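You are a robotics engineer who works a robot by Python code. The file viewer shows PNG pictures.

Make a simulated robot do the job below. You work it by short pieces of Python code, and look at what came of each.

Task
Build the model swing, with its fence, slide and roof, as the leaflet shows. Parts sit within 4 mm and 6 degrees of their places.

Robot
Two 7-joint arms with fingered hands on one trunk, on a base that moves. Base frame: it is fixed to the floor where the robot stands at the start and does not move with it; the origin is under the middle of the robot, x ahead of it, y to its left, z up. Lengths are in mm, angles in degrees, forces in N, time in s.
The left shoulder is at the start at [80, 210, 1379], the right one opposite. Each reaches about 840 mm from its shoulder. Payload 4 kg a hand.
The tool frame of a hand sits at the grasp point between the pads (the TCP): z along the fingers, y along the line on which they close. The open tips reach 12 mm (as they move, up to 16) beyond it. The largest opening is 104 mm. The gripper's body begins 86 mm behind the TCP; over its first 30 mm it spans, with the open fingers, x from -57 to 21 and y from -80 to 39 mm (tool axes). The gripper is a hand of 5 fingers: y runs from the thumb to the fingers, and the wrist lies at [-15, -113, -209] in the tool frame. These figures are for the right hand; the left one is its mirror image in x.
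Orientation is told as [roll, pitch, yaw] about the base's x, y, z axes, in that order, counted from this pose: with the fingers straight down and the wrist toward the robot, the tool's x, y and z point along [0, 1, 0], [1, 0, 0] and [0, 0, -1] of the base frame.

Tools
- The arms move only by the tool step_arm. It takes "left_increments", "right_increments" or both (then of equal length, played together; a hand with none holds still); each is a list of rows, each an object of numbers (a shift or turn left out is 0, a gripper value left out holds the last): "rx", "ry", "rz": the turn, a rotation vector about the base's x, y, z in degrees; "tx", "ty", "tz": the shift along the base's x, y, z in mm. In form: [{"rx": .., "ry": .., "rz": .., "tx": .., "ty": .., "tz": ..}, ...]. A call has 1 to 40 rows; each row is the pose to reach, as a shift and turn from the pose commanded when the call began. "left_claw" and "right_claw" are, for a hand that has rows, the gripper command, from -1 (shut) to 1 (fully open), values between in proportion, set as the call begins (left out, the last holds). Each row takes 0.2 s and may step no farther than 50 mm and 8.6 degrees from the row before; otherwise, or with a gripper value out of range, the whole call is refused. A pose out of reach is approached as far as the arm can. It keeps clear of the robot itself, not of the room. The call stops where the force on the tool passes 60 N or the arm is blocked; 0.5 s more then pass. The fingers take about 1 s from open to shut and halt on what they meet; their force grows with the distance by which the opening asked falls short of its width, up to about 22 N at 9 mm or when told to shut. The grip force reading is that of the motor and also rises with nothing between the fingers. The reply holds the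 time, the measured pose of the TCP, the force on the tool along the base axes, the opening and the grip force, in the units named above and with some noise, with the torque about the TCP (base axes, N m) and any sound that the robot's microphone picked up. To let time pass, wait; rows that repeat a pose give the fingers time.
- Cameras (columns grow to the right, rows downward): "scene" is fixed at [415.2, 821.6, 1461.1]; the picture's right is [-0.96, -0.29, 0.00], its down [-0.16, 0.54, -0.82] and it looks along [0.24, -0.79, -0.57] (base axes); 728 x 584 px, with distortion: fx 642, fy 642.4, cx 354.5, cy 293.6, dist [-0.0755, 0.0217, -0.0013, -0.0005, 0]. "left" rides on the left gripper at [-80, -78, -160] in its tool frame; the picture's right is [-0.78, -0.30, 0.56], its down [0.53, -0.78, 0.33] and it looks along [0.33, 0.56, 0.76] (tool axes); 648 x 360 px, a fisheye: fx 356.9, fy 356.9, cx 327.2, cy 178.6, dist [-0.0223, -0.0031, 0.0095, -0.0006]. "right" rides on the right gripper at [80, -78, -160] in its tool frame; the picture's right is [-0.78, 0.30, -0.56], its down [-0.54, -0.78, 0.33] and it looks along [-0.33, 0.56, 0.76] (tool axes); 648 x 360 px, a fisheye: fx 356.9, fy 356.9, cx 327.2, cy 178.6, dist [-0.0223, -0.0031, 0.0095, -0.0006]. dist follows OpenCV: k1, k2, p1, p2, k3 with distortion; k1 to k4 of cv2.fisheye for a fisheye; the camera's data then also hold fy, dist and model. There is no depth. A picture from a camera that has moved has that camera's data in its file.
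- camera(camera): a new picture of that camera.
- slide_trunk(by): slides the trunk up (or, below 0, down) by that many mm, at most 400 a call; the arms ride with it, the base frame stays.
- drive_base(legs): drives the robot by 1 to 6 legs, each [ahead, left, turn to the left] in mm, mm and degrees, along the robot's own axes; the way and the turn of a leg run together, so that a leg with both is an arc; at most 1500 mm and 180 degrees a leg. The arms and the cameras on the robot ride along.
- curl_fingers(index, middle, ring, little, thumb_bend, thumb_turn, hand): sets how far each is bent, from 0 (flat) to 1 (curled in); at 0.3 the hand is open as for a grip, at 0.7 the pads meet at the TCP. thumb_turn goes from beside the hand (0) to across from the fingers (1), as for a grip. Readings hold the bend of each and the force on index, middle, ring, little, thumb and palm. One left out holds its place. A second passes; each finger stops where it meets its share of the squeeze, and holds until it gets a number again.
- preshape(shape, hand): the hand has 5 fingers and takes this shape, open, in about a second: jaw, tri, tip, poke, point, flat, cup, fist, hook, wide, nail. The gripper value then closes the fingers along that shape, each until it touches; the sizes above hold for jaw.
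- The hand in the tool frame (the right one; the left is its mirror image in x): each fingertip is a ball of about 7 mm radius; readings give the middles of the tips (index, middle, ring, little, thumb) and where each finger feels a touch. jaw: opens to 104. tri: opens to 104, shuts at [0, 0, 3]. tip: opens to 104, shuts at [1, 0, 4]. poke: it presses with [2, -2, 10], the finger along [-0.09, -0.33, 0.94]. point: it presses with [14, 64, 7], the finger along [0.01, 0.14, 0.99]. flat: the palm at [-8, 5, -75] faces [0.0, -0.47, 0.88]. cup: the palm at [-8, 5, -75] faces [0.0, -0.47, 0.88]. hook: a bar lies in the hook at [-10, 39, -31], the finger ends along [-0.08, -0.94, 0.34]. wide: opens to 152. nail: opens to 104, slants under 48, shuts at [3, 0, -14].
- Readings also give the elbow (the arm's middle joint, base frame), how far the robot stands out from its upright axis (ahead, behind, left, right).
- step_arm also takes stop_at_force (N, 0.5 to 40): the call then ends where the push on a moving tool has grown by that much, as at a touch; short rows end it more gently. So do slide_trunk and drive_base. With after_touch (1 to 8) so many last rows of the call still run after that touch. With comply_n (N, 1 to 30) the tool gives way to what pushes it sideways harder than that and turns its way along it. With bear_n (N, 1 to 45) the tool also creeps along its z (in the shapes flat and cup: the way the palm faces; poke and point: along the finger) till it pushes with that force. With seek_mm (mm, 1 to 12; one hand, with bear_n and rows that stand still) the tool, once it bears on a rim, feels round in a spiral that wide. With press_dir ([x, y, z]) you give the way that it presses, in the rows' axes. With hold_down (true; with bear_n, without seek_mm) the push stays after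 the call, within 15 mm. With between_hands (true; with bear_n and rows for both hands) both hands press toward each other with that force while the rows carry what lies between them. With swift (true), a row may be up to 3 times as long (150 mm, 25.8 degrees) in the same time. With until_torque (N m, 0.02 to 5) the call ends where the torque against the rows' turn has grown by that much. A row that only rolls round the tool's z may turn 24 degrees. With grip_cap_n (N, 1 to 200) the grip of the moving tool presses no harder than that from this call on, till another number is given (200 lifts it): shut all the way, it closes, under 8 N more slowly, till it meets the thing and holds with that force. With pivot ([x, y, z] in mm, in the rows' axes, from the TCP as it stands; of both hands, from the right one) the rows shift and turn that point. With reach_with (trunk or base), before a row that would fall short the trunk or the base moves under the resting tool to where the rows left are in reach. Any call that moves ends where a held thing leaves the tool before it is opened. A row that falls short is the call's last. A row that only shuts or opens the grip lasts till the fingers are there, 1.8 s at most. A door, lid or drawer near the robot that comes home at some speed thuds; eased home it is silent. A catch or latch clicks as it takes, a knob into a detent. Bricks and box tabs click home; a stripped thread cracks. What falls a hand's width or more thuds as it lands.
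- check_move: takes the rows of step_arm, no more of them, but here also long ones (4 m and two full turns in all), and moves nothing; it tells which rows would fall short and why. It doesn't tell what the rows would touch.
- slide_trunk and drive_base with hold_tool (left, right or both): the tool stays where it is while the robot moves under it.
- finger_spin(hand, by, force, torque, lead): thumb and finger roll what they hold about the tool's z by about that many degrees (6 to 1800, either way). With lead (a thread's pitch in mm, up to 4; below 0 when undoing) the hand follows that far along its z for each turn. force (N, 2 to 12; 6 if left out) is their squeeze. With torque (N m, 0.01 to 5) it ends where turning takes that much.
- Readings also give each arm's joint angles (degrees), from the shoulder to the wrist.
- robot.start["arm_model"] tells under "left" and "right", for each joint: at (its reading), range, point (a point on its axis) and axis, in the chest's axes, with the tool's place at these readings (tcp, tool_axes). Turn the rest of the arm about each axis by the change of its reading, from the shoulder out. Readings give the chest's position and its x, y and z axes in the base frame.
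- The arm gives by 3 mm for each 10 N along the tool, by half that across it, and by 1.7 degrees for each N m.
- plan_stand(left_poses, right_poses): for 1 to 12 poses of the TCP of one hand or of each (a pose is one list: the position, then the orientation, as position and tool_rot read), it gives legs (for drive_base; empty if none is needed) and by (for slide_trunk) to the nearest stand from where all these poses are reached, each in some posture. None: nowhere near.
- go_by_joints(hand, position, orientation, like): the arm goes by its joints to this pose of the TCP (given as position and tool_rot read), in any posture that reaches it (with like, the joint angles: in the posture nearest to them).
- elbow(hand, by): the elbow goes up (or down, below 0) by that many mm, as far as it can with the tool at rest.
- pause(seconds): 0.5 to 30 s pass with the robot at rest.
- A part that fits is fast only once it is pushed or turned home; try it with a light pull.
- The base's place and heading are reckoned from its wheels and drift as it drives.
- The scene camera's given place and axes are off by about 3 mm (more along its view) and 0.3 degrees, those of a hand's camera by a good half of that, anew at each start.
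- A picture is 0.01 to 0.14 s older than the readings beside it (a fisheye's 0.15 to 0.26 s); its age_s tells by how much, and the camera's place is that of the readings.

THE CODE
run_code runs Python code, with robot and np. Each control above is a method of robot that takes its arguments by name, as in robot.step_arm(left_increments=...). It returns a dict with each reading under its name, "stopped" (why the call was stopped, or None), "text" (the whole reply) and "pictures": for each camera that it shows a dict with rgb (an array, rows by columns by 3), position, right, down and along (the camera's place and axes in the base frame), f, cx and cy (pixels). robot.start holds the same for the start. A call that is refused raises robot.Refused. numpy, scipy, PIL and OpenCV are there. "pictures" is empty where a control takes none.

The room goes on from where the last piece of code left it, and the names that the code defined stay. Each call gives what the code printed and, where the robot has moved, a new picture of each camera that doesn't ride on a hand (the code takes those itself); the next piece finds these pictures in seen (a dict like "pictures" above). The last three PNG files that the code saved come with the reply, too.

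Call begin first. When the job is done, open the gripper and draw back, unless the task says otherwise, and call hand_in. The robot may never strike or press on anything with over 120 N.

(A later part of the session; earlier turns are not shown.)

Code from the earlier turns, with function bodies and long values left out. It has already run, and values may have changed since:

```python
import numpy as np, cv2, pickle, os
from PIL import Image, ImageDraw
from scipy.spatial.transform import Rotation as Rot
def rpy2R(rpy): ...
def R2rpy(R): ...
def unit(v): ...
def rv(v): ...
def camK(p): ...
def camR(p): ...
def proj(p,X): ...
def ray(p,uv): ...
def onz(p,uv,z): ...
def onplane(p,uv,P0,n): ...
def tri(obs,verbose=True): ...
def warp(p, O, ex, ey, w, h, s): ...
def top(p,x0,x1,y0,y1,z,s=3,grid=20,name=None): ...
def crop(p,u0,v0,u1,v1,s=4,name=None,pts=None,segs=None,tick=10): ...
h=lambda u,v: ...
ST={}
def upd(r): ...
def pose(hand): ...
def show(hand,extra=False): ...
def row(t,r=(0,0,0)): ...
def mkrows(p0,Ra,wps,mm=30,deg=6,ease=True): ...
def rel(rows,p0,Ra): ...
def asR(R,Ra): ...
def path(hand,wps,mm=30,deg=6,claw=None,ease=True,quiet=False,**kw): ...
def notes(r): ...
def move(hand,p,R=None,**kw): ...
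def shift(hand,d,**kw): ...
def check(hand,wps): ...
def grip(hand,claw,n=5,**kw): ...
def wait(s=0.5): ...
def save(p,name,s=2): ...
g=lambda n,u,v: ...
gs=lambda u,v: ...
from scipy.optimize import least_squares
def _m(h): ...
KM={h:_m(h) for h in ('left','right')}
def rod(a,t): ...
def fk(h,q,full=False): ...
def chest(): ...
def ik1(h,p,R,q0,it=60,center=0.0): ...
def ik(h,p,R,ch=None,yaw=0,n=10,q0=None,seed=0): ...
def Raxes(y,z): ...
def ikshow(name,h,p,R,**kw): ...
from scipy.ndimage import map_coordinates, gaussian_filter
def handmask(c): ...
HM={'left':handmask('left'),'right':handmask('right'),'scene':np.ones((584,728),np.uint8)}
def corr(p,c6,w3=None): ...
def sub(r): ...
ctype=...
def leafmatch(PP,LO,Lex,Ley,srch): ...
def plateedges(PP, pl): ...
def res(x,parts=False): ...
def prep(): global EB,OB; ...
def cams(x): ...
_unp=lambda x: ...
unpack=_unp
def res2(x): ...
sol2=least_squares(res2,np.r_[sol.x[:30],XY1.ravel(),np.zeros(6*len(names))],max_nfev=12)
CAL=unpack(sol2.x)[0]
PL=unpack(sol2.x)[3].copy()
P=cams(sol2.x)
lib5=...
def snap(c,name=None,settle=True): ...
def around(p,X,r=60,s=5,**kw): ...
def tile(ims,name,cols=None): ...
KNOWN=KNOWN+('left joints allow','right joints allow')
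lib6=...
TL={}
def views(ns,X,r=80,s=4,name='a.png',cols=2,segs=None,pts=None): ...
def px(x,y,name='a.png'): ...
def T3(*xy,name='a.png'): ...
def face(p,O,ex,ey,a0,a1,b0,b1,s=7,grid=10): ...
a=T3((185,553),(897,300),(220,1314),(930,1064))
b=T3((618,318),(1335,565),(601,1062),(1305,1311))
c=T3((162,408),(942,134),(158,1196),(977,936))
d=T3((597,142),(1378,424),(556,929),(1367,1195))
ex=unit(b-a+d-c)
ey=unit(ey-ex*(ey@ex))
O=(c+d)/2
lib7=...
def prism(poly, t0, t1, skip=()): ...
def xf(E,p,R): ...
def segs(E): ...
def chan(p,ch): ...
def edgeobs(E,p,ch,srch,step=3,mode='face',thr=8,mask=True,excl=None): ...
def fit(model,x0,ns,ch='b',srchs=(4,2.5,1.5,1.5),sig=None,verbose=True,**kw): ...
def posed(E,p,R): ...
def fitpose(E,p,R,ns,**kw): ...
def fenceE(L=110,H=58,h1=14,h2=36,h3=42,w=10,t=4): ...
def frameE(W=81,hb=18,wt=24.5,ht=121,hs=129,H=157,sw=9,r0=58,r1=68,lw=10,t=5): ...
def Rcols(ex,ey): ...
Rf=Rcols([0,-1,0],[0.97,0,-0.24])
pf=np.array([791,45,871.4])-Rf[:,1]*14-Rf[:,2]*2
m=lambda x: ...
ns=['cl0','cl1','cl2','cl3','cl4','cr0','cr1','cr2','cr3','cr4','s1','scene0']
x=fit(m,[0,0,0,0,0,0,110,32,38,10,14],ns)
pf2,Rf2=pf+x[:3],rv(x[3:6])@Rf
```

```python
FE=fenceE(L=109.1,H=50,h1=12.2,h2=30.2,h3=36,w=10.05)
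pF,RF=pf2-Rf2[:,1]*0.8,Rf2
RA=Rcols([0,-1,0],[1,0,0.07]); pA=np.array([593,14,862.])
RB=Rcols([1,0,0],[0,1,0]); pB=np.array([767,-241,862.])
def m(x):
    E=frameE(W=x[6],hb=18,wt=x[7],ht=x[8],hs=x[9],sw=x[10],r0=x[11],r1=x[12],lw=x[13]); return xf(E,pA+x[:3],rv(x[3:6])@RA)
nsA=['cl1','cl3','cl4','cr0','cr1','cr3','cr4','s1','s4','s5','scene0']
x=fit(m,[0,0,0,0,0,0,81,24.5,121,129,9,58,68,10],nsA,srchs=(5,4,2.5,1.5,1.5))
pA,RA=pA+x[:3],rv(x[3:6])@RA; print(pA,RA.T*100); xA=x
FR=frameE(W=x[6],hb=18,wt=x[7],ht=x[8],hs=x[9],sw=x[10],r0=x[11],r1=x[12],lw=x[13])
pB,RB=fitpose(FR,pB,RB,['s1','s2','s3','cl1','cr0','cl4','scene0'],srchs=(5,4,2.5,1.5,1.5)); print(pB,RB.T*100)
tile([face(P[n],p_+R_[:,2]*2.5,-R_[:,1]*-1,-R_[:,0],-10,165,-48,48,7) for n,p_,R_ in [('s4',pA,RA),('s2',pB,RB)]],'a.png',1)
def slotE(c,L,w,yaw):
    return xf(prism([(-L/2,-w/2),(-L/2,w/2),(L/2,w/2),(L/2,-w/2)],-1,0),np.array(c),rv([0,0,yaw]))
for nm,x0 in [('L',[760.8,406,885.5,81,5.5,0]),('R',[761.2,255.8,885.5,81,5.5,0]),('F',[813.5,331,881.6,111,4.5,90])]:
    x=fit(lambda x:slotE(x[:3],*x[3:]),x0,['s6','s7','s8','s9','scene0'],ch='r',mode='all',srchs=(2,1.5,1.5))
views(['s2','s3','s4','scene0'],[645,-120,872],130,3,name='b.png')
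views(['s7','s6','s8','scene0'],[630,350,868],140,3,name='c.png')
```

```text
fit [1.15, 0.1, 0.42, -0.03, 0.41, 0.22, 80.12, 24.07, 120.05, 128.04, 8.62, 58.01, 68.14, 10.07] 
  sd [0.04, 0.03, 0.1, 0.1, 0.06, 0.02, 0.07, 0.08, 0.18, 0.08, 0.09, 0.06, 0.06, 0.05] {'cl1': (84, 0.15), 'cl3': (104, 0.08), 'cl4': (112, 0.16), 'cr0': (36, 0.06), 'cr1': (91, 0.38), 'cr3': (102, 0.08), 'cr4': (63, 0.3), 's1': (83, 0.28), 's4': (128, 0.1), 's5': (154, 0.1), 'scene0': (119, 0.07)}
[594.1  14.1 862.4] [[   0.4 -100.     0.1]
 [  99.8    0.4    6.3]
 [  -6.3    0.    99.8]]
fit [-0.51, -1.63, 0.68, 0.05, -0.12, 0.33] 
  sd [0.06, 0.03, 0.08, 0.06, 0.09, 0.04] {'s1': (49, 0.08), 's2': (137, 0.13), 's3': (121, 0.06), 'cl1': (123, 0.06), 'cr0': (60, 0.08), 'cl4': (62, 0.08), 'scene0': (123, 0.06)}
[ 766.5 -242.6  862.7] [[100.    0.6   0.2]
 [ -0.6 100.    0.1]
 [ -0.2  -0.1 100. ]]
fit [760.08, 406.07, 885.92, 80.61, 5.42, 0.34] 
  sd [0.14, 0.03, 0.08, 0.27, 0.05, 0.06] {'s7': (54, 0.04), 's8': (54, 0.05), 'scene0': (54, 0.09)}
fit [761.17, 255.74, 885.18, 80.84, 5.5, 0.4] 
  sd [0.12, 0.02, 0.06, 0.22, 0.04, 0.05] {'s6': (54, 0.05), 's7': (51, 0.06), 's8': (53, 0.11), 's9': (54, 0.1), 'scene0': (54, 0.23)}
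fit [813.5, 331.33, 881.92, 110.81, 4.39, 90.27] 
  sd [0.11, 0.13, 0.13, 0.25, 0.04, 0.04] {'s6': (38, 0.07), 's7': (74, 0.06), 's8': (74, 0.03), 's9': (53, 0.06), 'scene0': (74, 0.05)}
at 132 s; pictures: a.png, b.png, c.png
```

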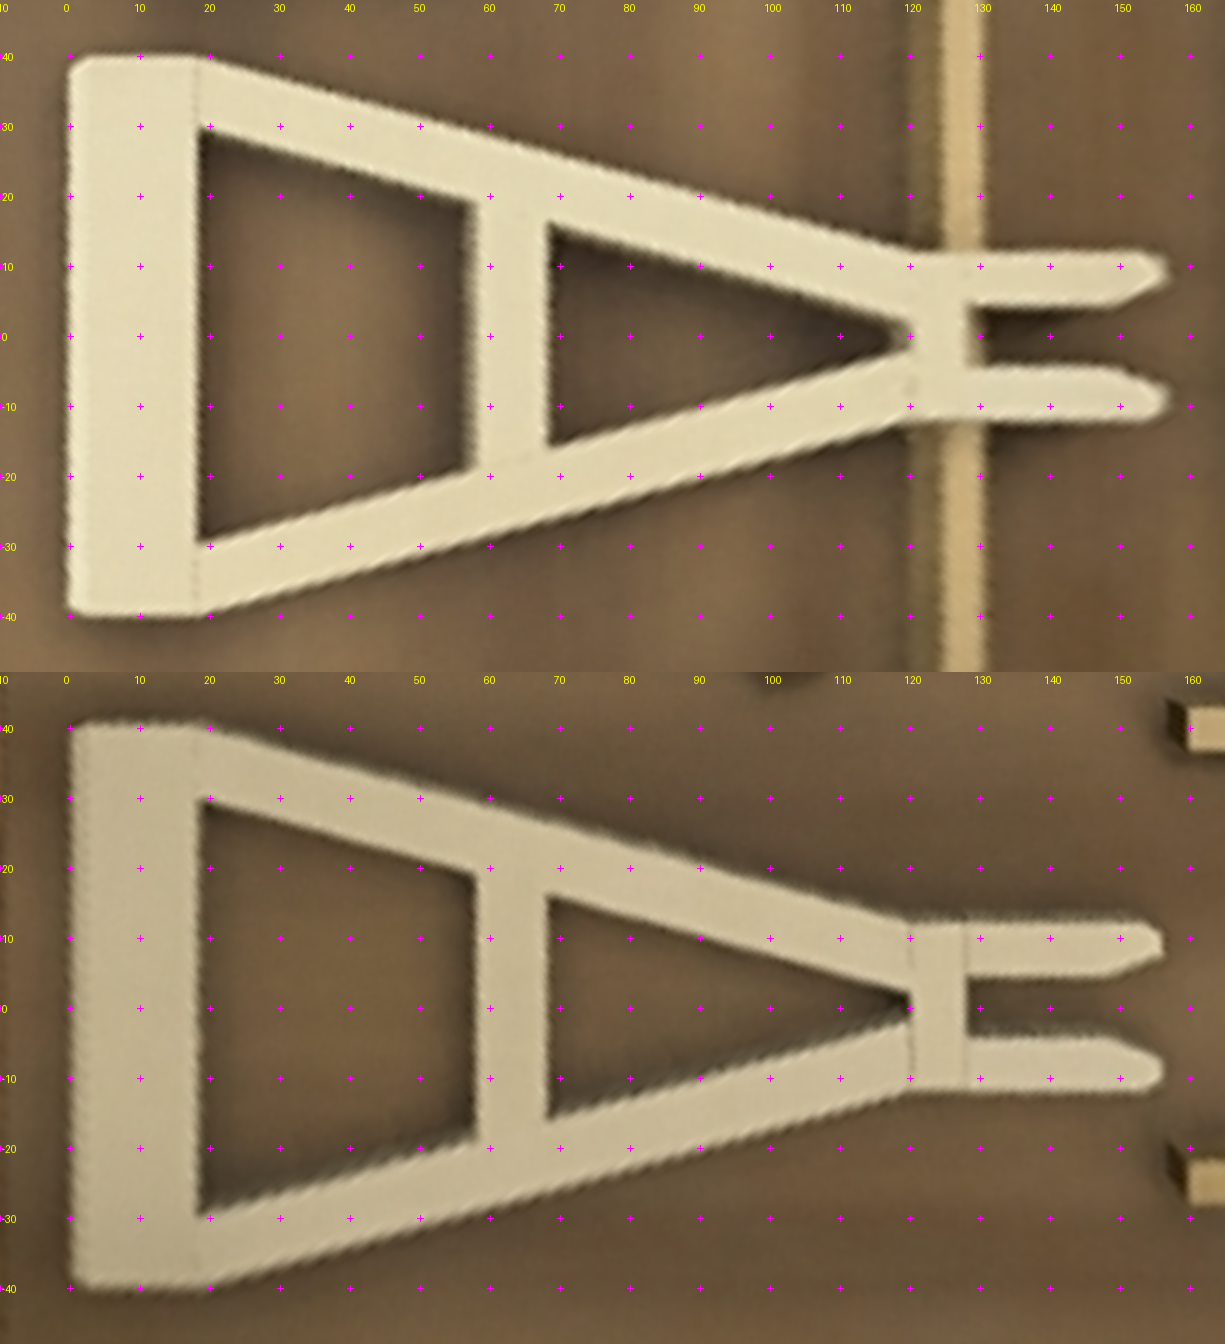

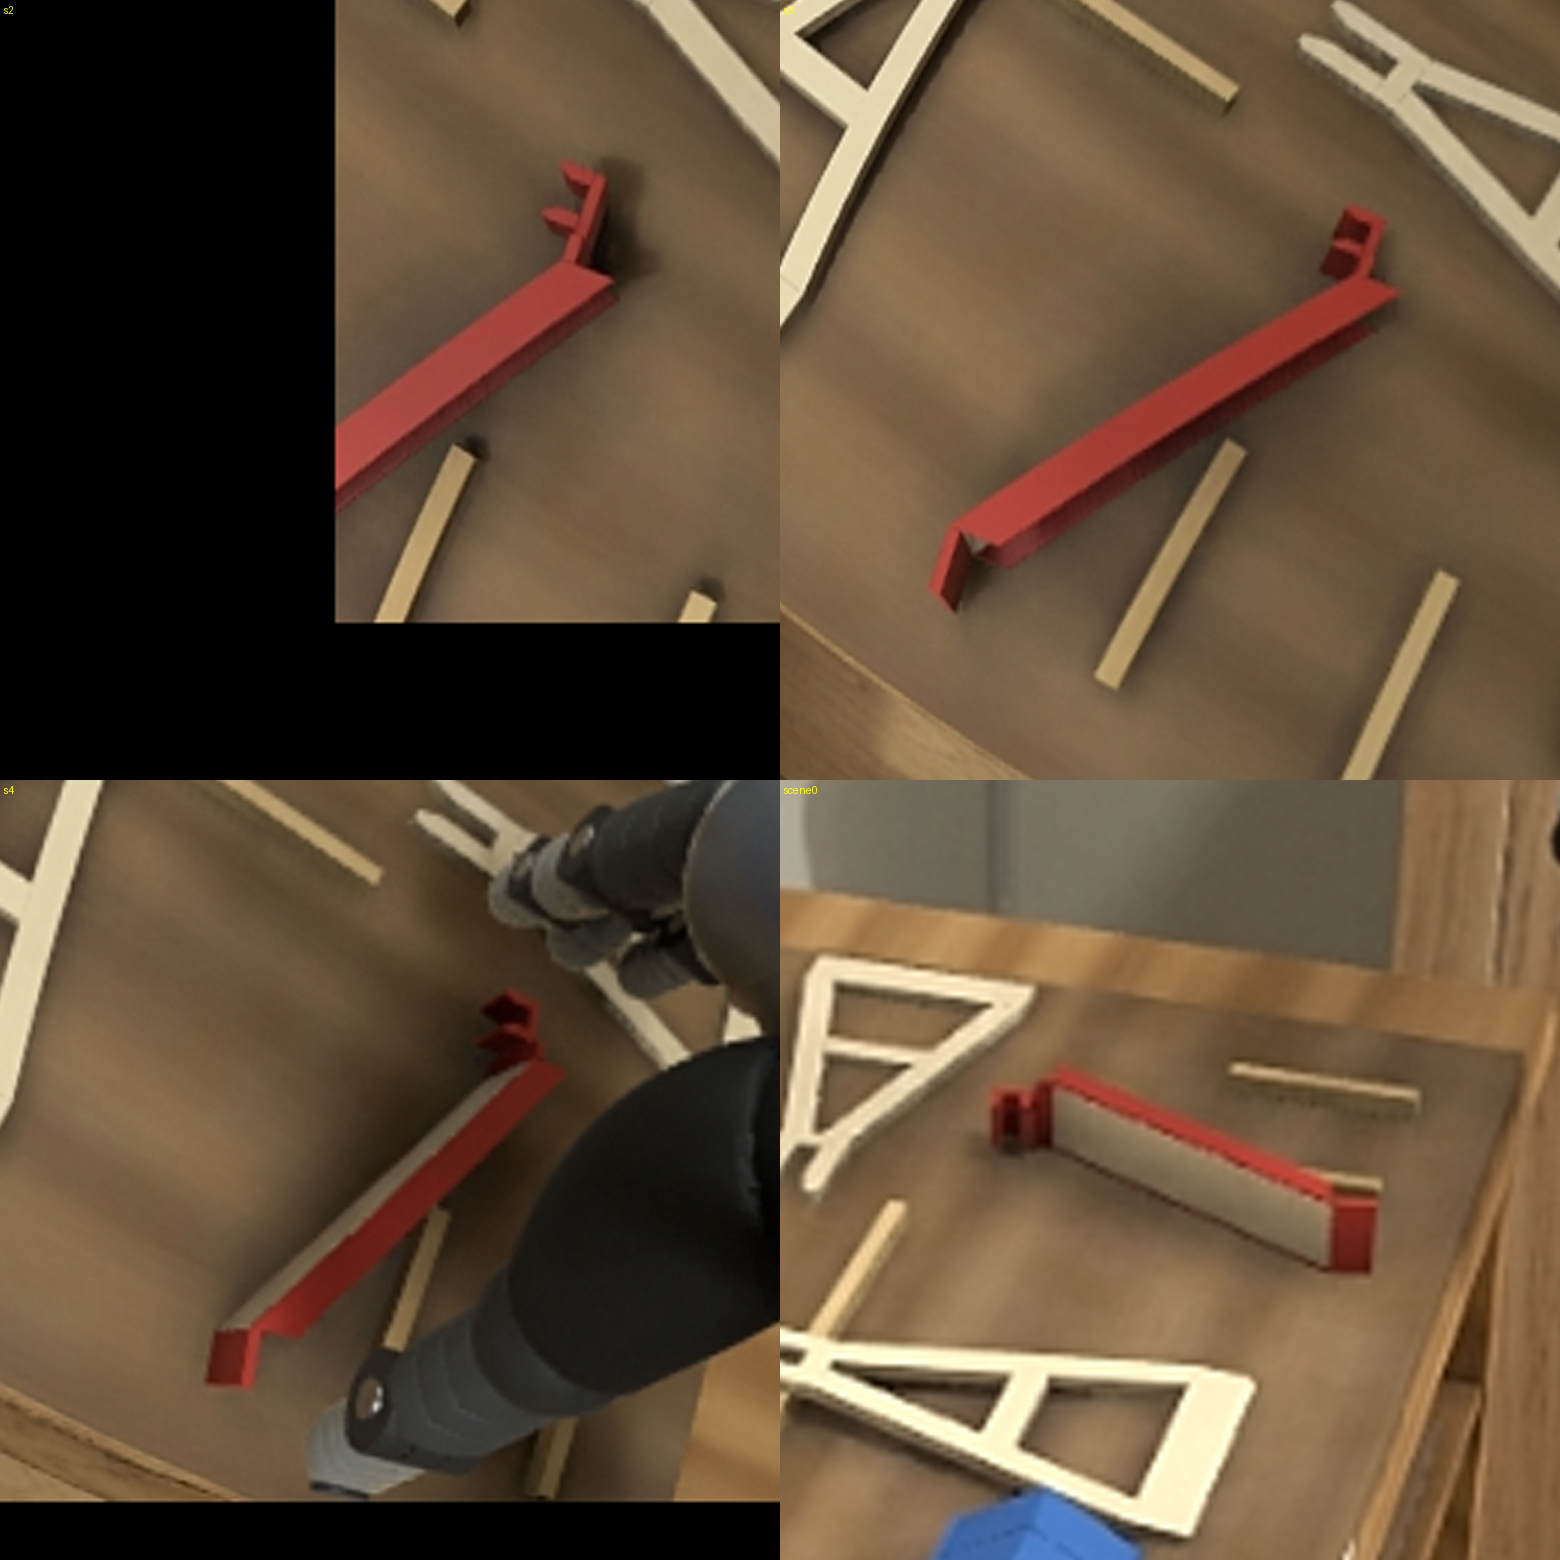

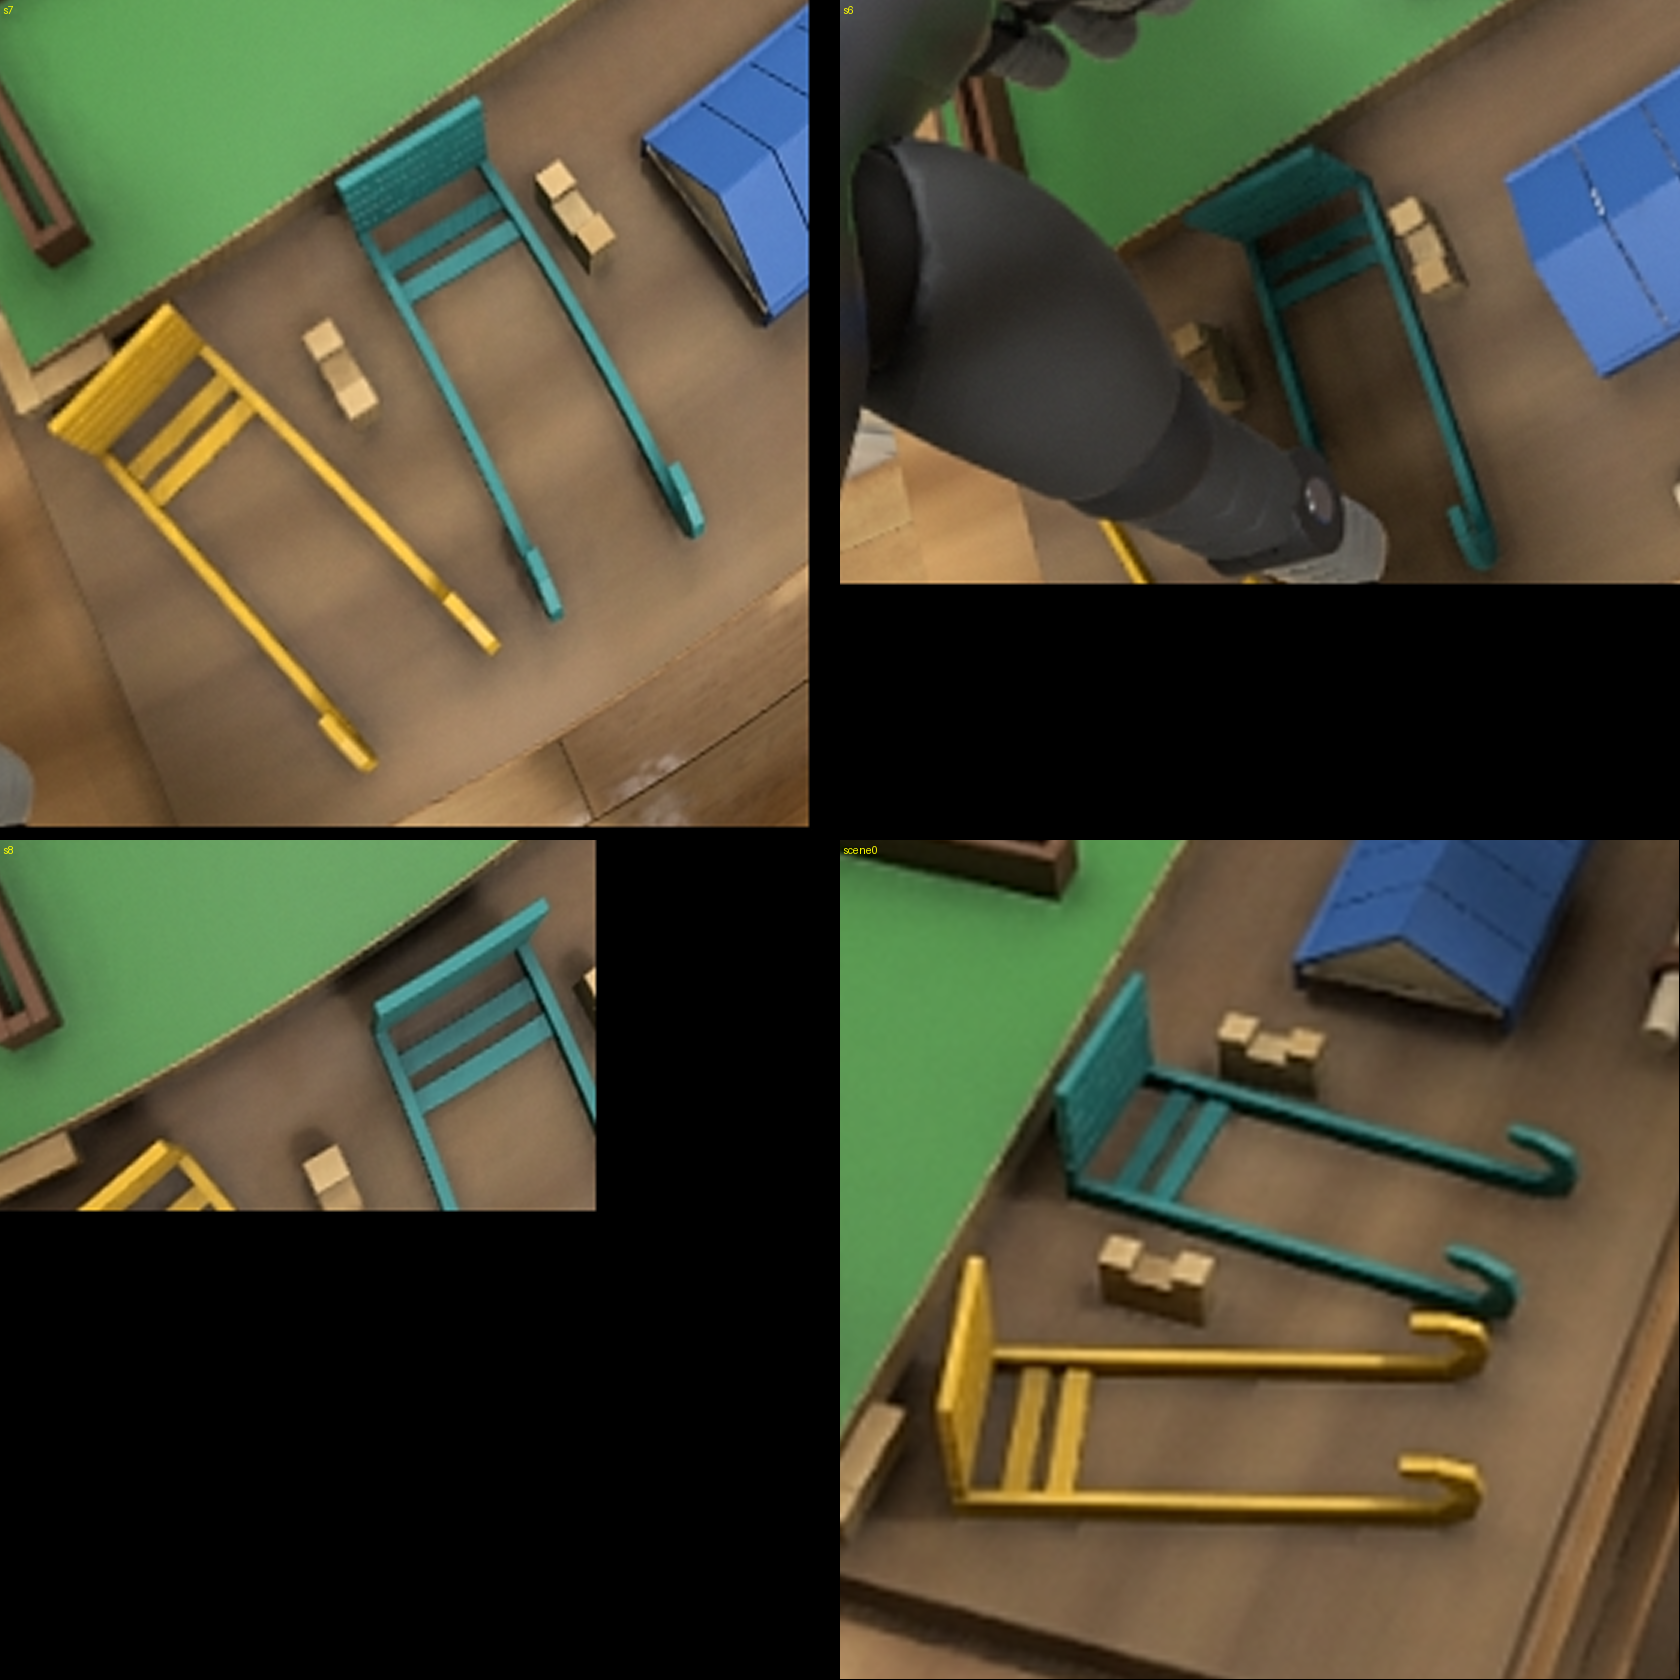

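```python
SL={'L':np.array([760.5,406.05,885.6]),'R':np.array([761.2,255.8,885.6]),'F':np.array([813.5,331.3,881.8])}
move('right',[690,-60,1010],[0,0,20])
r=upd(robot.preshape(shape='wide',hand='right')); show('right',True)
for cl in [0.6,0.45]:
    r=upd(robot.step_arm(right_increments=[row([0,0,0])]*4,right_claw=cl)); print(cl,r['right_gripper_width'],r['right_fingertips'],r['right_bend'])
for v in [0.15,0.2,0.25,0.3]:
    r=upd(robot.curl_fingers(index=v,middle=v,ring=0.95,little=0.95,thumb_bend=v,thumb_turn=1,hand='right')); print(v,r['right_gripper_width'],r['right_fingertips'],r['right_bend'])
notes(r)
lib8=r'''
def segd(a,b,c,d):
    t=np.linspace(0,1,9)[:,None]; A=a+(b-a)*t; u=d-c; s=np.clip(((A-c)@u)/max(u@u,1e-9),0,1)[:,None]
    return np.linalg.norm(A-(c+u*s),axis=1).min()
def armcaps(h,q,ch=None):
    c,Rc=chest() if ch is None else (np.array(ch,float),np.eye(3)); p,R,pts,axs=fk(h,q,True); W=lambda v:Rc@v+c; sg=1 if h=='right' else -1
    T=lambda x,y,z:W(p+R@np.array([sg*x,y,z]))
    return [(W(pts[1]),W(pts[3]),50),(W(pts[3]),W(pts[5]),45),(W(pts[5]),T(-15,-45,-140),45),(T(80,-78,-160),T(40,-78,-170),25)]
def armgap(ql,qr,ch=None):
    return min(segd(a,b,c,d)-r-s for a,b,r in armcaps('left',ql,ch) for c,d,s in armcaps('right',qr,ch))
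def track(h,q,poses,ch=None,center=3):
    c,Rc=chest() if ch is None else (np.array(ch,float),np.eye(3)); rg=KM[h][1]; q=np.array(q,float); mg=999; er=0
    p0,R_=fk(h,q); rows=mkrows(Rc@p0+c,Rc@R_,[(np.array(p,float),asR(R,None)) for p,R in poses],60,12,False)
    for p,R in rows:
        q,e,a=ik1(h,Rc.T@(p-c),Rc.T@R,q,it=14,center=center); mg=min(mg,np.minimum(q-rg[:,0],rg[:,1]-q).min()); er=max(er,e,a)
    return q,mg,er
'''
open('lib8.py','w').write(lib8); exec(lib8)
Rp1=rpy2R([0,0,90]); G1=RF.T@Rp1
check('right',[([760,20,960],[0,0,60]),([805,45,920],Rp1),([805,45,872],Rp1)])
qp,mg,er=track('right',ST['right_joint angles'],[([805,45,872],Rp1)]); print(qp,mg,er)
G2=Raxes([0,0,-1],[0,-1,0])
out=[]
for yaw in (-30,0,20,40):
  for pit in (0,25,50):
    for rol in (-30,0,30):
        Rh=rv([0,0,yaw])@rv([0,pit,0])@rv([rol,0,0])@Rcols([0,0,1],[0,1,0]); ph=np.array([680,120,1060.])
        qr,m1,e1=track('right',qp,[([740,60,1000],Rp1),(ph,Rh@G1)]); ql,m2,e2=track('left',ST['left_joint angles'],[(ph+Rh[:,1]*15,Rh@G2)])
        out.append((min(m1,m2),yaw,pit,rol,max(e1,e2),armgap(ql,qr),qr,ql))
for o in sorted(out,key=lambda o:-o[0])[:12]: print(np.round(o[:6],1),o[6].round(),o[7].round())
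```

```text
right pos [688.0, -58.7, 1008.3] rot [0.0, 0.4, 20.2] F [0.4, -0.5, 0.1] T [0.0, -0.02, 0.02] w 97.7 gf 0.2 ff [0.0, 0.0, 0.0, 0.0, 0.0, 0.1] stopped None
   err 2.9 mm 0.4 deg
right pos [688.0, -58.4, 1008.1] rot [0.1, 0.4, 20.1] F [0.4, -0.4, 0.6] T [-0.02, 0.0, 0.01] w 150.9 gf 0.0 ff [0.1, 0.0, 0.0, 0.1, 0.0, 0.0] stopped None
  tips [[6.2, 82.2, -13.3], [-11.7, 81.2, -12.9], [-28.9, 74.2, -10.8], [-47.5, 70.1, -29.6], [-1.0, -82.5, -14.1]] bend [0.15, 0.17, 0.2, 0.11, 0.0, 1.0] q [19.8, 30.9, -20.2, 103.8, 21.5, -96.2, -9.5] elbow [377.3, -144.6, 1003.0] chest [173.3, 120.4, 1269.0]
0.6 123.3 [[5.3, 66.8, -1.6], [-10.5, 68.4, -1.2], [-27.2, 68.2, -4.9], [-42.9, 64.7, -25.4], [-0.7, -68.6, -2.8]] [0.26, 0.25, 0.24, 0.19, 0.02, 0.98]
0.45 109.2 [[5.9, 62.3, 0.8], [-11.0, 61.9, 1.5], [-28.0, 62.2, -0.3], [-42.6, 55.0, -17.4], [0.1, -63.5, -0.6]] [0.29, 0.28, 0.28, 0.32, 0.36, 0.97]
0.15 135.5 [[9.2, 78.5, -7.9], [-11.0, 84.1, -3.0], [-27.6, 16.1, -1.5], [-44.9, 16.6, -9.3], [0.8, -70.6, -3.1]] [0.14, 0.15, 0.65, 0.61, 0.22, 0.96]
0.2 125.0 [[7.4, 72.4, -3.8], [-10.3, 75.4, 0.5], [-23.2, -21.7, -37.1], [-34.8, -13.4, -23.2], [0.4, -66.7, -0.8]] [0.2, 0.2, 0.88, 0.79, 0.25, 0.97]
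0.25 114.8 [[7.2, 65.3, -0.5], [-11.2, 67.9, 1.8], [-23.8, -14.7, -53.8], [-33.2, -17.5, -39.2], [0.2, -64.7, -0.2]] [0.25, 0.25, 0.95, 0.86, 0.14, 0.97]
0.3 102.1 [[6.0, 57.2, 2.4], [-11.7, 58.8, 3.6], [-23.8, -14.7, -53.8], [-34.6, -16.0, -53.7], [-0.1, -60.1, 2.6]] [0.32, 0.3, 0.95, 0.92, 0.3, 0.97]
every row is in reach
right fingertips at the last pose, as now bent (base frame): [[800.0, 102.0, 868.0], [817.0, 104.0, 867.0], [829.0, 29.0, 925.0], [839.0, 29.0, 927.0], [806.0, -15.0, 869.0]]
[ -1.   69.9 -25.6   4.   63.5 -75.  -97.8] 2.0 0.6004659356721529
[ 12.5  20.    0.    0.    0.  117.2] [  40.   63.  -97.  116.   24.  -58. -129.] [-18.  -4.   8. 104.  68. -26.  25.]
[ 12.1  20.    0.   30.    0.  117.2] [  55.   37.  -89.  113.   44.  -44. -152.] [-21.   9.   8. 116.  16. -61.  55.]
[ 11.1  20.   25.  -30.    0.  117.2] [  19.   88.  -92.  102.   60.  -85. -145.] [  4.  -9. -22.  98. 133.  -9.  -8.]
[ 10.3   0.    0.  -30.    0.  117.2] [   5.   87. -108.  104.   35.  -95. -102.] [-22.   8.  20.  72. 124. -57. -12.]
[ 10.3   0.    0.   30.    0.  117.2] [  43.   39.  -94.  116.    1.  -55. -104.] [-14.  19.  15. 105.  43. -75.  28.]
[ 10.3   0.    0.    0.    0.  117.2] [ 23.  69. -99. 113.  15. -81. -98.] [-15.   9.  19.  92.  80. -59.  12.]
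[ 10.   20.   25.    0.    0.  117.2] [  29.   70.  -78.  104.   60.  -80. -140.] [-23.   0.  14. 111.  39. -45.  73.]
[  9.    0.   25.  -30.    0.  117.2] [   9.   89.  -92.   95.   62.  -95. -124.] [-22.  -1.  17.  92.  99. -39.  32.]
[  8.   20.   50.  -30.    0.  117.2] [   9.   90.  -85.   79.   83. -100. -163.] [-22.  -7.  -2. 111.   2. -26. 143.]
[  7.9  20.   25.   30.    0.  117.2] [  35.   50.  -67.  106.   59.  -74. -137.] [-22.  23.  16. 109.  22. -87.  65.]
[  7.3   0.   25.    0.    0.  117.2] [  20.   73.  -80.  104.   51.  -87. -113.] [-17.  14.  23.  97.  60. -71.  48.]
[  6.4  40.   25.   30.    0.  117.2] [  34.   52.  -61.   95.   78.  -80. -166.] [-30.  17.  10. 117.  -1. -82.  91.]
at 148 s; pictures: scene
```

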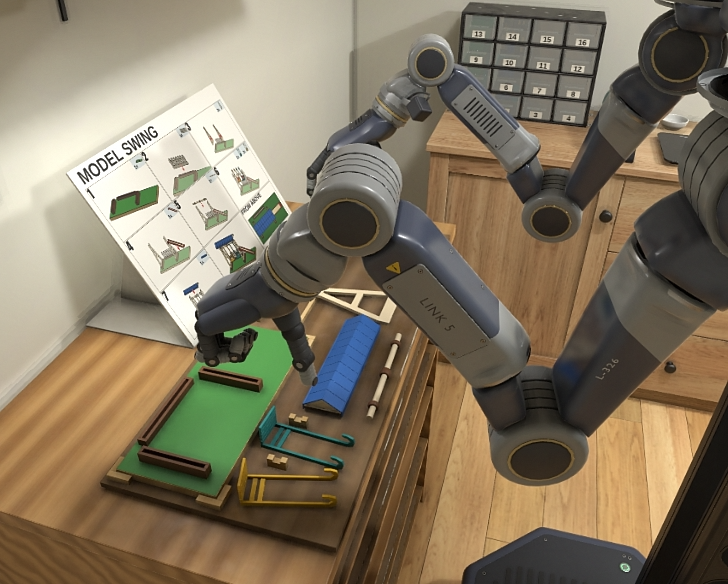

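```python
lib9=r'''
def tipsW(hand,p=None):
    (pp,R),t=(pose(hand),ST[hand+'_fingertips']) if p is None else (p[hand+'_pose'],p[hand+'_tips'])
    return np.array(t)@R.T+pp
def balls(cs,p,r=7):
    S_=[]
    for c in cs:
        v=unit(c-p['position']); a=unit(np.cross(v,[0.1,0.2,1])); b=np.cross(v,a); Q=[c+r*(a*np.cos(t)+b*np.sin(t)) for t in np.linspace(0,2*np.pi,17)]
        S_+=list(zip(Q[:-1],Q[1:]))
    return S_
def look(tag,cs,X,r=90,s=4,hand=None,fing=(0,1,4),E=None,name='a.png',cols=None,take=True):
    if take:
        wait(0.5)
        for c in cs: snap(c,tag+'_'+c[0],False)
    ims=[];L=[]
    for c in cs:
        n=tag+'_'+c[0]; p=P[n]; u,v=proj(p,X); rr=r if c!='scene' else int(r*0.55); ss=s*r/rr; u0,v0=int(u-rr),int(v-rr)
        sg=[] if E is None else segs(E)
        for hd in ([] if hand is None else [hand] if isinstance(hand,str) else hand): sg=sg+balls(tipsW(hd,p)[list(fing)],p)
        ims.append(crop(p,u0,v0,u0+2*rr,v0+2*rr,ss,segs=sg,tick=0)); ImageDraw.Draw(ims[-1]).text((4,4),n,fill=(255,255,0)); L.append((n,u0,v0,ss))
    cols=cols or min(len(cs),2); TL[name]=(L,max(i.width for i in ims),cols); tile(ims,name,cols)
    return [l[0] for l in L]
def fine(hand,p,R=None,tol=0.35,n=3,**kw):
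    R=asR(R,pose(hand)[1])
    for i in range(n):
        p0,Ra=pose(hand); w=Rot.from_matrix(R@Ra.T).as_rotvec(degrees=True)
        if np.linalg.norm(p-p0)<tol and np.linalg.norm(w)<0.2: break
        r=upd(robot.step_arm(**{hand+'_increments':[row((p-p0)*f,w*f) for f in (0.5,1,1)]},**kw)); notes(r)
        if r['stopped']: break
    p0,Ra=pose(hand); print(hand,'fine err',(p0-p).round(1),Rot.from_matrix(Ra@R.T).as_rotvec(degrees=True).round(1))
'''
open('lib9.py','w').write(lib9); exec(lib9)
move('left',[700,330,1040],[0,0,-20],quiet=True)
r=upd(robot.slide_trunk(by=-50,hold_tool='both')); notes(r); print(ST['chest position'])
upd(robot.preshape(shape='wide',hand='right'))
Rp1=rv([0,-20,0])@rpy2R([0,0,90])
path('right',[([750,10,970],rv([0,-10,0])@rpy2R([0,0,60])),([800,45,915],Rp1)],claw=0.6)
fine('right',np.array([800,45,915.]),Rp1); show('right',True)
look('f1',['right','scene'],[800,45,895],170,2.2,hand='right',fing=range(5))
```

```text
[173.8, 119.7, 1222.2]
right pos [799.3, 46.2, 913.0] rot [-19.7, -0.2, 90.1] F [0.7, 0.8, -0.3] T [-0.04, 0.0, 0.0] w 121.5 gf 0.0 ff [0.0, 0.0, 0.1, 0.0, 0.1, 0.0] stopped None
   err 2.4 mm 0.4 deg
right fine err [ 2.2 -0.4 -1.9] [-0.5  0.3  0.1]
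right pos [802.2, 44.6, 913.1] rot [-19.7, 0.5, 90.1] F [-0.1, -0.3, -0.5] T [0.05, -0.03, -0.01] w 121.5 gf 0.1 ff [0.1, 0.0, 0.1, 0.0, 0.1, 0.1] stopped None
  tips [[5.9, 66.2, -1.7], [-11.1, 67.5, -1.4], [-27.7, 68.5, -4.7], [-42.7, 65.8, -25.6], [0.0, -67.5, -3.3]] bend [0.26, 0.25, 0.24, 0.19, 0.01, 0.98] q [10.5, 50.7, -26.5, 59.3, 52.9, -79.7, -82.0] elbow [465.4, -137.3, 1018.2] chest [175.1, 120.0, 1222.9]
at 164 s; pictures: scene, a.png
```

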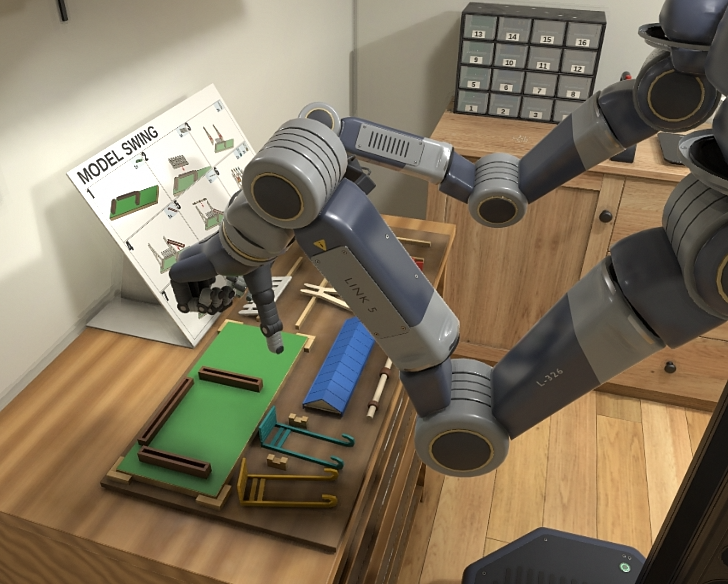

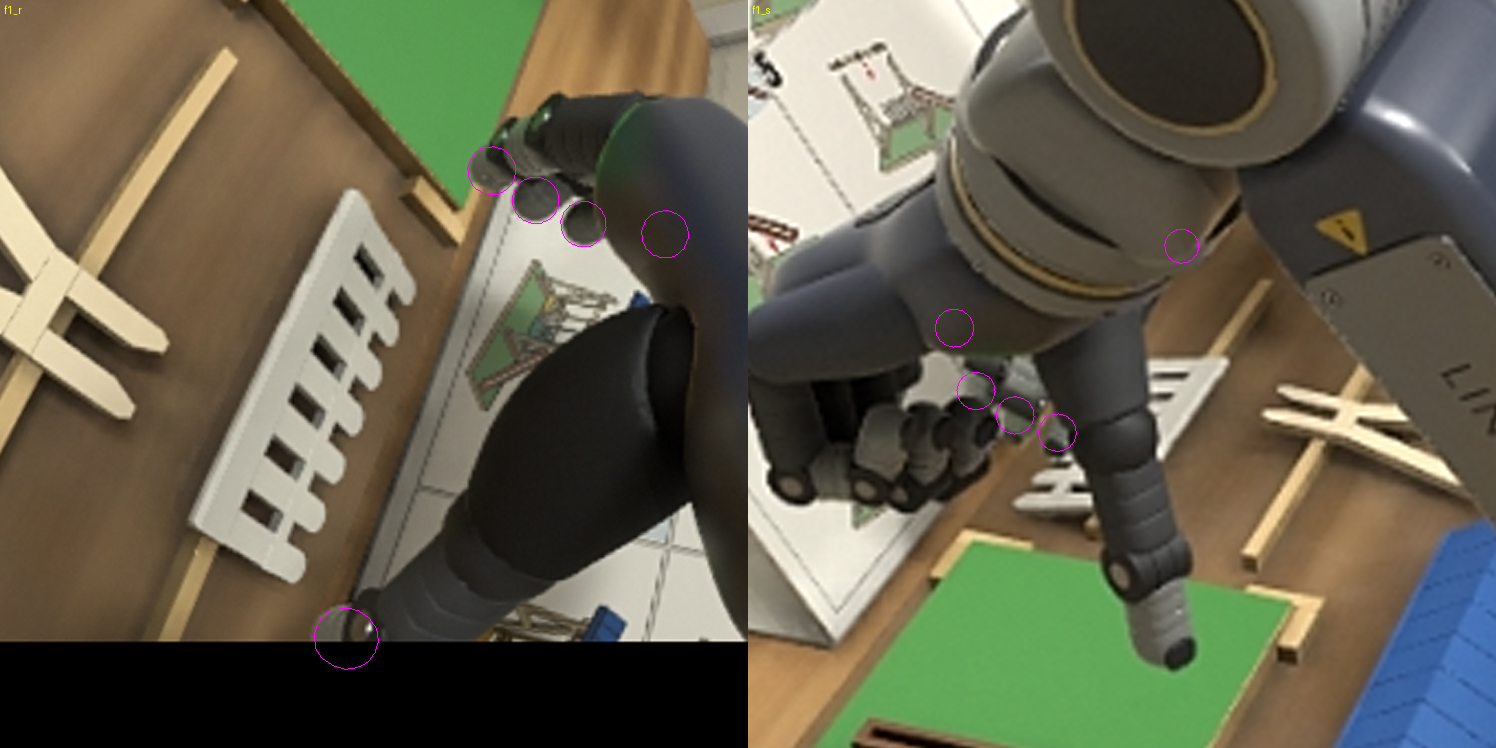

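```python
move('left',[620,290,960],[0,-10,-25],quiet=True)
wait(1); p0=pose('right')[0]; print(p0)
tot=np.zeros(3)
for d in [(0,0,0),(-1,0,0),(-1,0,0),(-1,0,0),(0,0,1),(0,0,1),(0,0,1),(1,0,0),(1,0,0),(1,0,0),(0,1,0),(0,-1,0),(0,0,-1),(0,0,-1),(0,0,-1)]:
    r=upd(robot.step_arm(right_increments=[row(d)]*2)); a=pose('right')[0]-p0; wait(1); tot+=d
    print(tot,a,pose('right')[0]-p0,ST['right_tool_rot'],ST['chest position'])
```

```text
[802.3  44.4 913.2]
[0. 0. 0.] [0.  0.  0.1] [0. 0. 0.] [-19.7, 0.3, 90.0] [173.5, 119.8, 1221.7]
[-1.  0.  0.] [-2.7 -0.2  0.1] [-2.4  1.1  0.7] [-19.7, 0.3, 90.0] [173.5, 119.8, 1221.7]
[-2.  0.  0.] [-5.2  1.6 -0.6] [-5.1  1.5 -0.3] [-19.7, 0.3, 90.0] [173.5, 119.8, 1221.7]
[-3.  0.  0.] [-6.   1.3  1. ] [-5.8  1.3  1.3] [-19.7, 0.3, 90.0] [173.5, 119.8, 1221.7]
[-3.  0.  1.] [-3.5  1.2  2.4] [-3.6  1.2  2.4] [-19.7, 0.3, 90.0] [173.5, 119.8, 1221.7]
[-3.  0.  2.] [-3.3  0.9  2.8] [-3.3  0.8  2.9] [-19.7, 0.3, 90.0] [173.5, 119.8, 1221.7]
[-3.  0.  3.] [-4.7  0.4  4.7] [-4.7  0.4  4.7] [-19.7, 0.3, 90.0] [173.5, 119.8, 1221.7]
[-2.  0.  3.] [-3.4  2.3  3.4] [-4.5 -0.2  5.1] [-19.7, 0.3, 90.0] [173.5, 119.8, 1221.7]
[-1.  0.  3.] [-1.8  0.7  4.1] [-1.7  0.7  4.3] [-19.7, 0.3, 89.9] [173.5, 119.8, 1221.7]
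[0. 0. 3.] [-1.7  1.9  3.1] [-1.7  1.9  3.2] [-19.7, 0.3, 89.9] [173.5, 119.8, 1221.7]
[0. 1. 3.] [-1.6  2.1  3.3] [-1.5  2.1  3.3] [-19.7, 0.3, 90.0] [173.5, 119.8, 1221.7]
[0. 0. 3.] [-1.7  0.8  3.8] [-1.7  1.   3.8] [-19.7, 0.3, 90.0] [173.5, 119.8, 1221.7]
[0. 0. 2.] [-1.8  0.9  2.9] [-1.8  0.8  3.1] [-19.7, 0.3, 90.0] [173.5, 119.8, 1221.7]
[0. 0. 1.] [-0.2  0.7  1. ] [-0.3  0.6  0.8] [-19.7, 0.3, 90.0] [173.5, 119.8, 1221.7]
[0. 0. 0.] [-1.7  1.4  0.6] [-1.7  1.4  0.5] [-19.7, 0.3, 90.0] [173.5, 119.8, 1221.7]
at 201 s; pictures: scene
```

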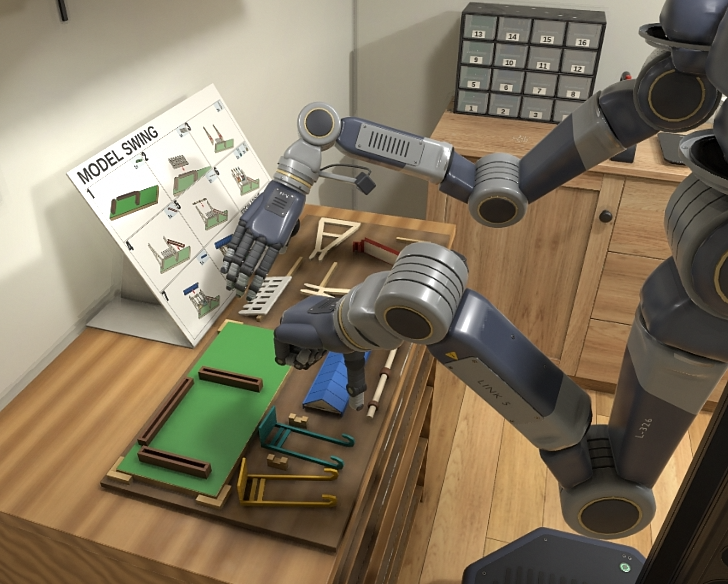

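```python
p0=pose('right')[0]; tot=np.zeros(3)
for i,d in enumerate([(0,0,0),(-1,0,0),(-1,0,0),(0,0,1),(1,0,0),(1,0,0),(0,1,0),(0,-1,0),(0,0,-1),(0,0,-1),(0,0,-1),(0,0,-1),(0,0,-1)]):
    r=upd(robot.step_arm(right_increments=[row(d)]*2)); tot+=d
    snap('right','tmp'); x=fit(lambda x:xf(FE,pF+x,RF),np.zeros(3),['tmp'],verbose=False)
    print(tot,'read',pose('right')[0]-p0,'apparent fence shift',x,ST['right_joint angles'])
```

```text
[0. 0. 0.] read [0. 0. 0.] apparent fence shift [ 2.5 -0.4  0.8] [10.4, 50.8, -26.3, 59.1, 52.9, -79.7, -82.1]
[-1.  0.  0.] read [-1.2 -0.4  1.3] apparent fence shift [ 2.2 -1.6  0.5] [10.5, 50.6, -26.3, 59.4, 52.8, -79.8, -82.0]
[-2.  0.  0.] read [-2.4  0.1  0.5] apparent fence shift [ 2.5 -0.9  1.8] [10.6, 50.3, -26.4, 60.1, 52.7, -80.0, -81.8]
[-2.  0.  1.] read [-2.6  0.7  1.5] apparent fence shift [ 2.3 -1.3  1.1] [10.6, 50.4, -26.4, 60.2, 52.7, -80.1, -81.6]
[-1.  0.  1.] read [-0.9 -1.4  1.7] apparent fence shift [ 1.8 -0.6  0.8] [10.6, 50.7, -26.3, 59.8, 52.8, -80.1, -81.8]
[0. 0. 1.] read [ 0.4 -0.1  0.5] apparent fence shift [ 2.1 -2.   1.1] [10.5, 50.8, -26.3, 59.3, 52.8, -79.9, -82.0]
[0. 1. 1.] read [-1.8 -0.8  2.8] apparent fence shift [ 2.  -0.6  0.5] [10.3, 50.9, -26.3, 59.5, 52.8, -80.0, -81.7]
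[0. 0. 1.] read [-0.3 -1.   2.5] apparent fence shift [ 1.1 -0.7  0.6] [10.4, 50.9, -26.2, 59.3, 52.8, -80.0, -81.9]
[0. 0. 0.] read [ 0.6 -1.1  0.7] apparent fence shift [ 1.4 -0.6  0.4] [10.4, 50.9, -26.2, 59.2, 52.8, -79.9, -82.0]
[ 0.  0. -1.] read [ 0.5 -0.9 -0.6] apparent fence shift [ 1.8 -0.6  0.7] [10.3, 50.8, -26.3, 59.1, 52.8, -79.7, -82.1]
[ 0.  0. -2.] read [-0.4  1.6 -0.1] apparent fence shift [ 2.5 -0.9  1.5] [10.3, 50.7, -26.3, 59.1, 52.8, -79.6, -82.1]
[ 0.  0. -3.] read [-0.4  1.5 -1.3] apparent fence shift [ 2.1 -1.3 -0.1] [10.3, 50.6, -26.3, 59.0, 52.8, -79.5, -82.2]
[ 0.  0. -4.] read [ 0.4 -1.  -0.9] apparent fence shift [ 2.  -1.3  1.3] [10.4, 50.4, -26.3, 59.2, 52.7, -79.5, -82.2]
at 235 s; pictures: scene
```

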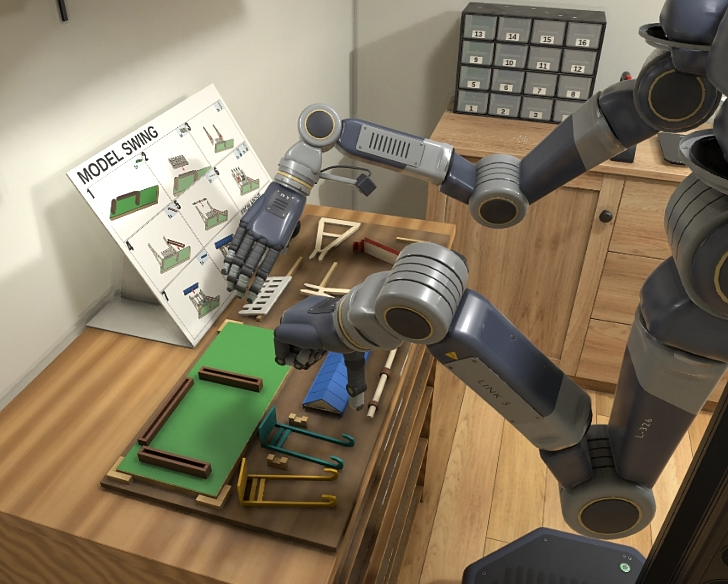

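```python
def align(R,vt,vw):
    a=unit(R@np.array(vt,float)); b=unit(vw); w=np.cross(a,b); return rv(np.degrees(np.arcsin(np.linalg.norm(w)))*unit(w))@R
Rg=align(rv([0,-20,0])@rpy2R([0,0,90]),[5.8,125,1.4],-RF[:,0])
tgt=pF+23*RF[:,1]+[2,-1,0.8]; pg=tgt-Rg@[3,-0.5,0.1]; print(tgt,pg,R2rpy(Rg))
move('right',pg+[0,0,14],Rg,mm=10)
print(tipsW('right'))
snap('right','tmp'); x=fit(lambda x:xf(FE,pF+x,RF),np.zeros(3),['tmp'],mask=True)
look('f2',['right','left','scene'],[800,45,872],110,2.8,hand='right',fing=(0,1,4),cols=3)
```

```text
[802.8  43.9 868.5] [805.6  44.3 869.6] [-20.   -1.4  87.6]
right pos [804.7, 45.4, 880.2] rot [-20.0, -1.3, 87.5] F [0.4, 0.2, 0.3] T [-0.02, 0.0, 0.0] w 121.5 gf 0.0 ff [0.1, 0.0, 0.1, 0.1, 0.0, 0.0] stopped None
   err 3.7 mm 0.1 deg
[[801.5 111.8 881.3]
 [817.6 112.3 886.8]
 [832.1 112.4 895.6]
 [838.9 108.9 920.3]
 [800.6 -22.  881.8]]
fit [1.14, -1.44, -0.31] 
  sd [0.24, 0.12, 0.23] {'tmp': (63, 0.18)}
at 242 s; pictures: scene, a.png
```

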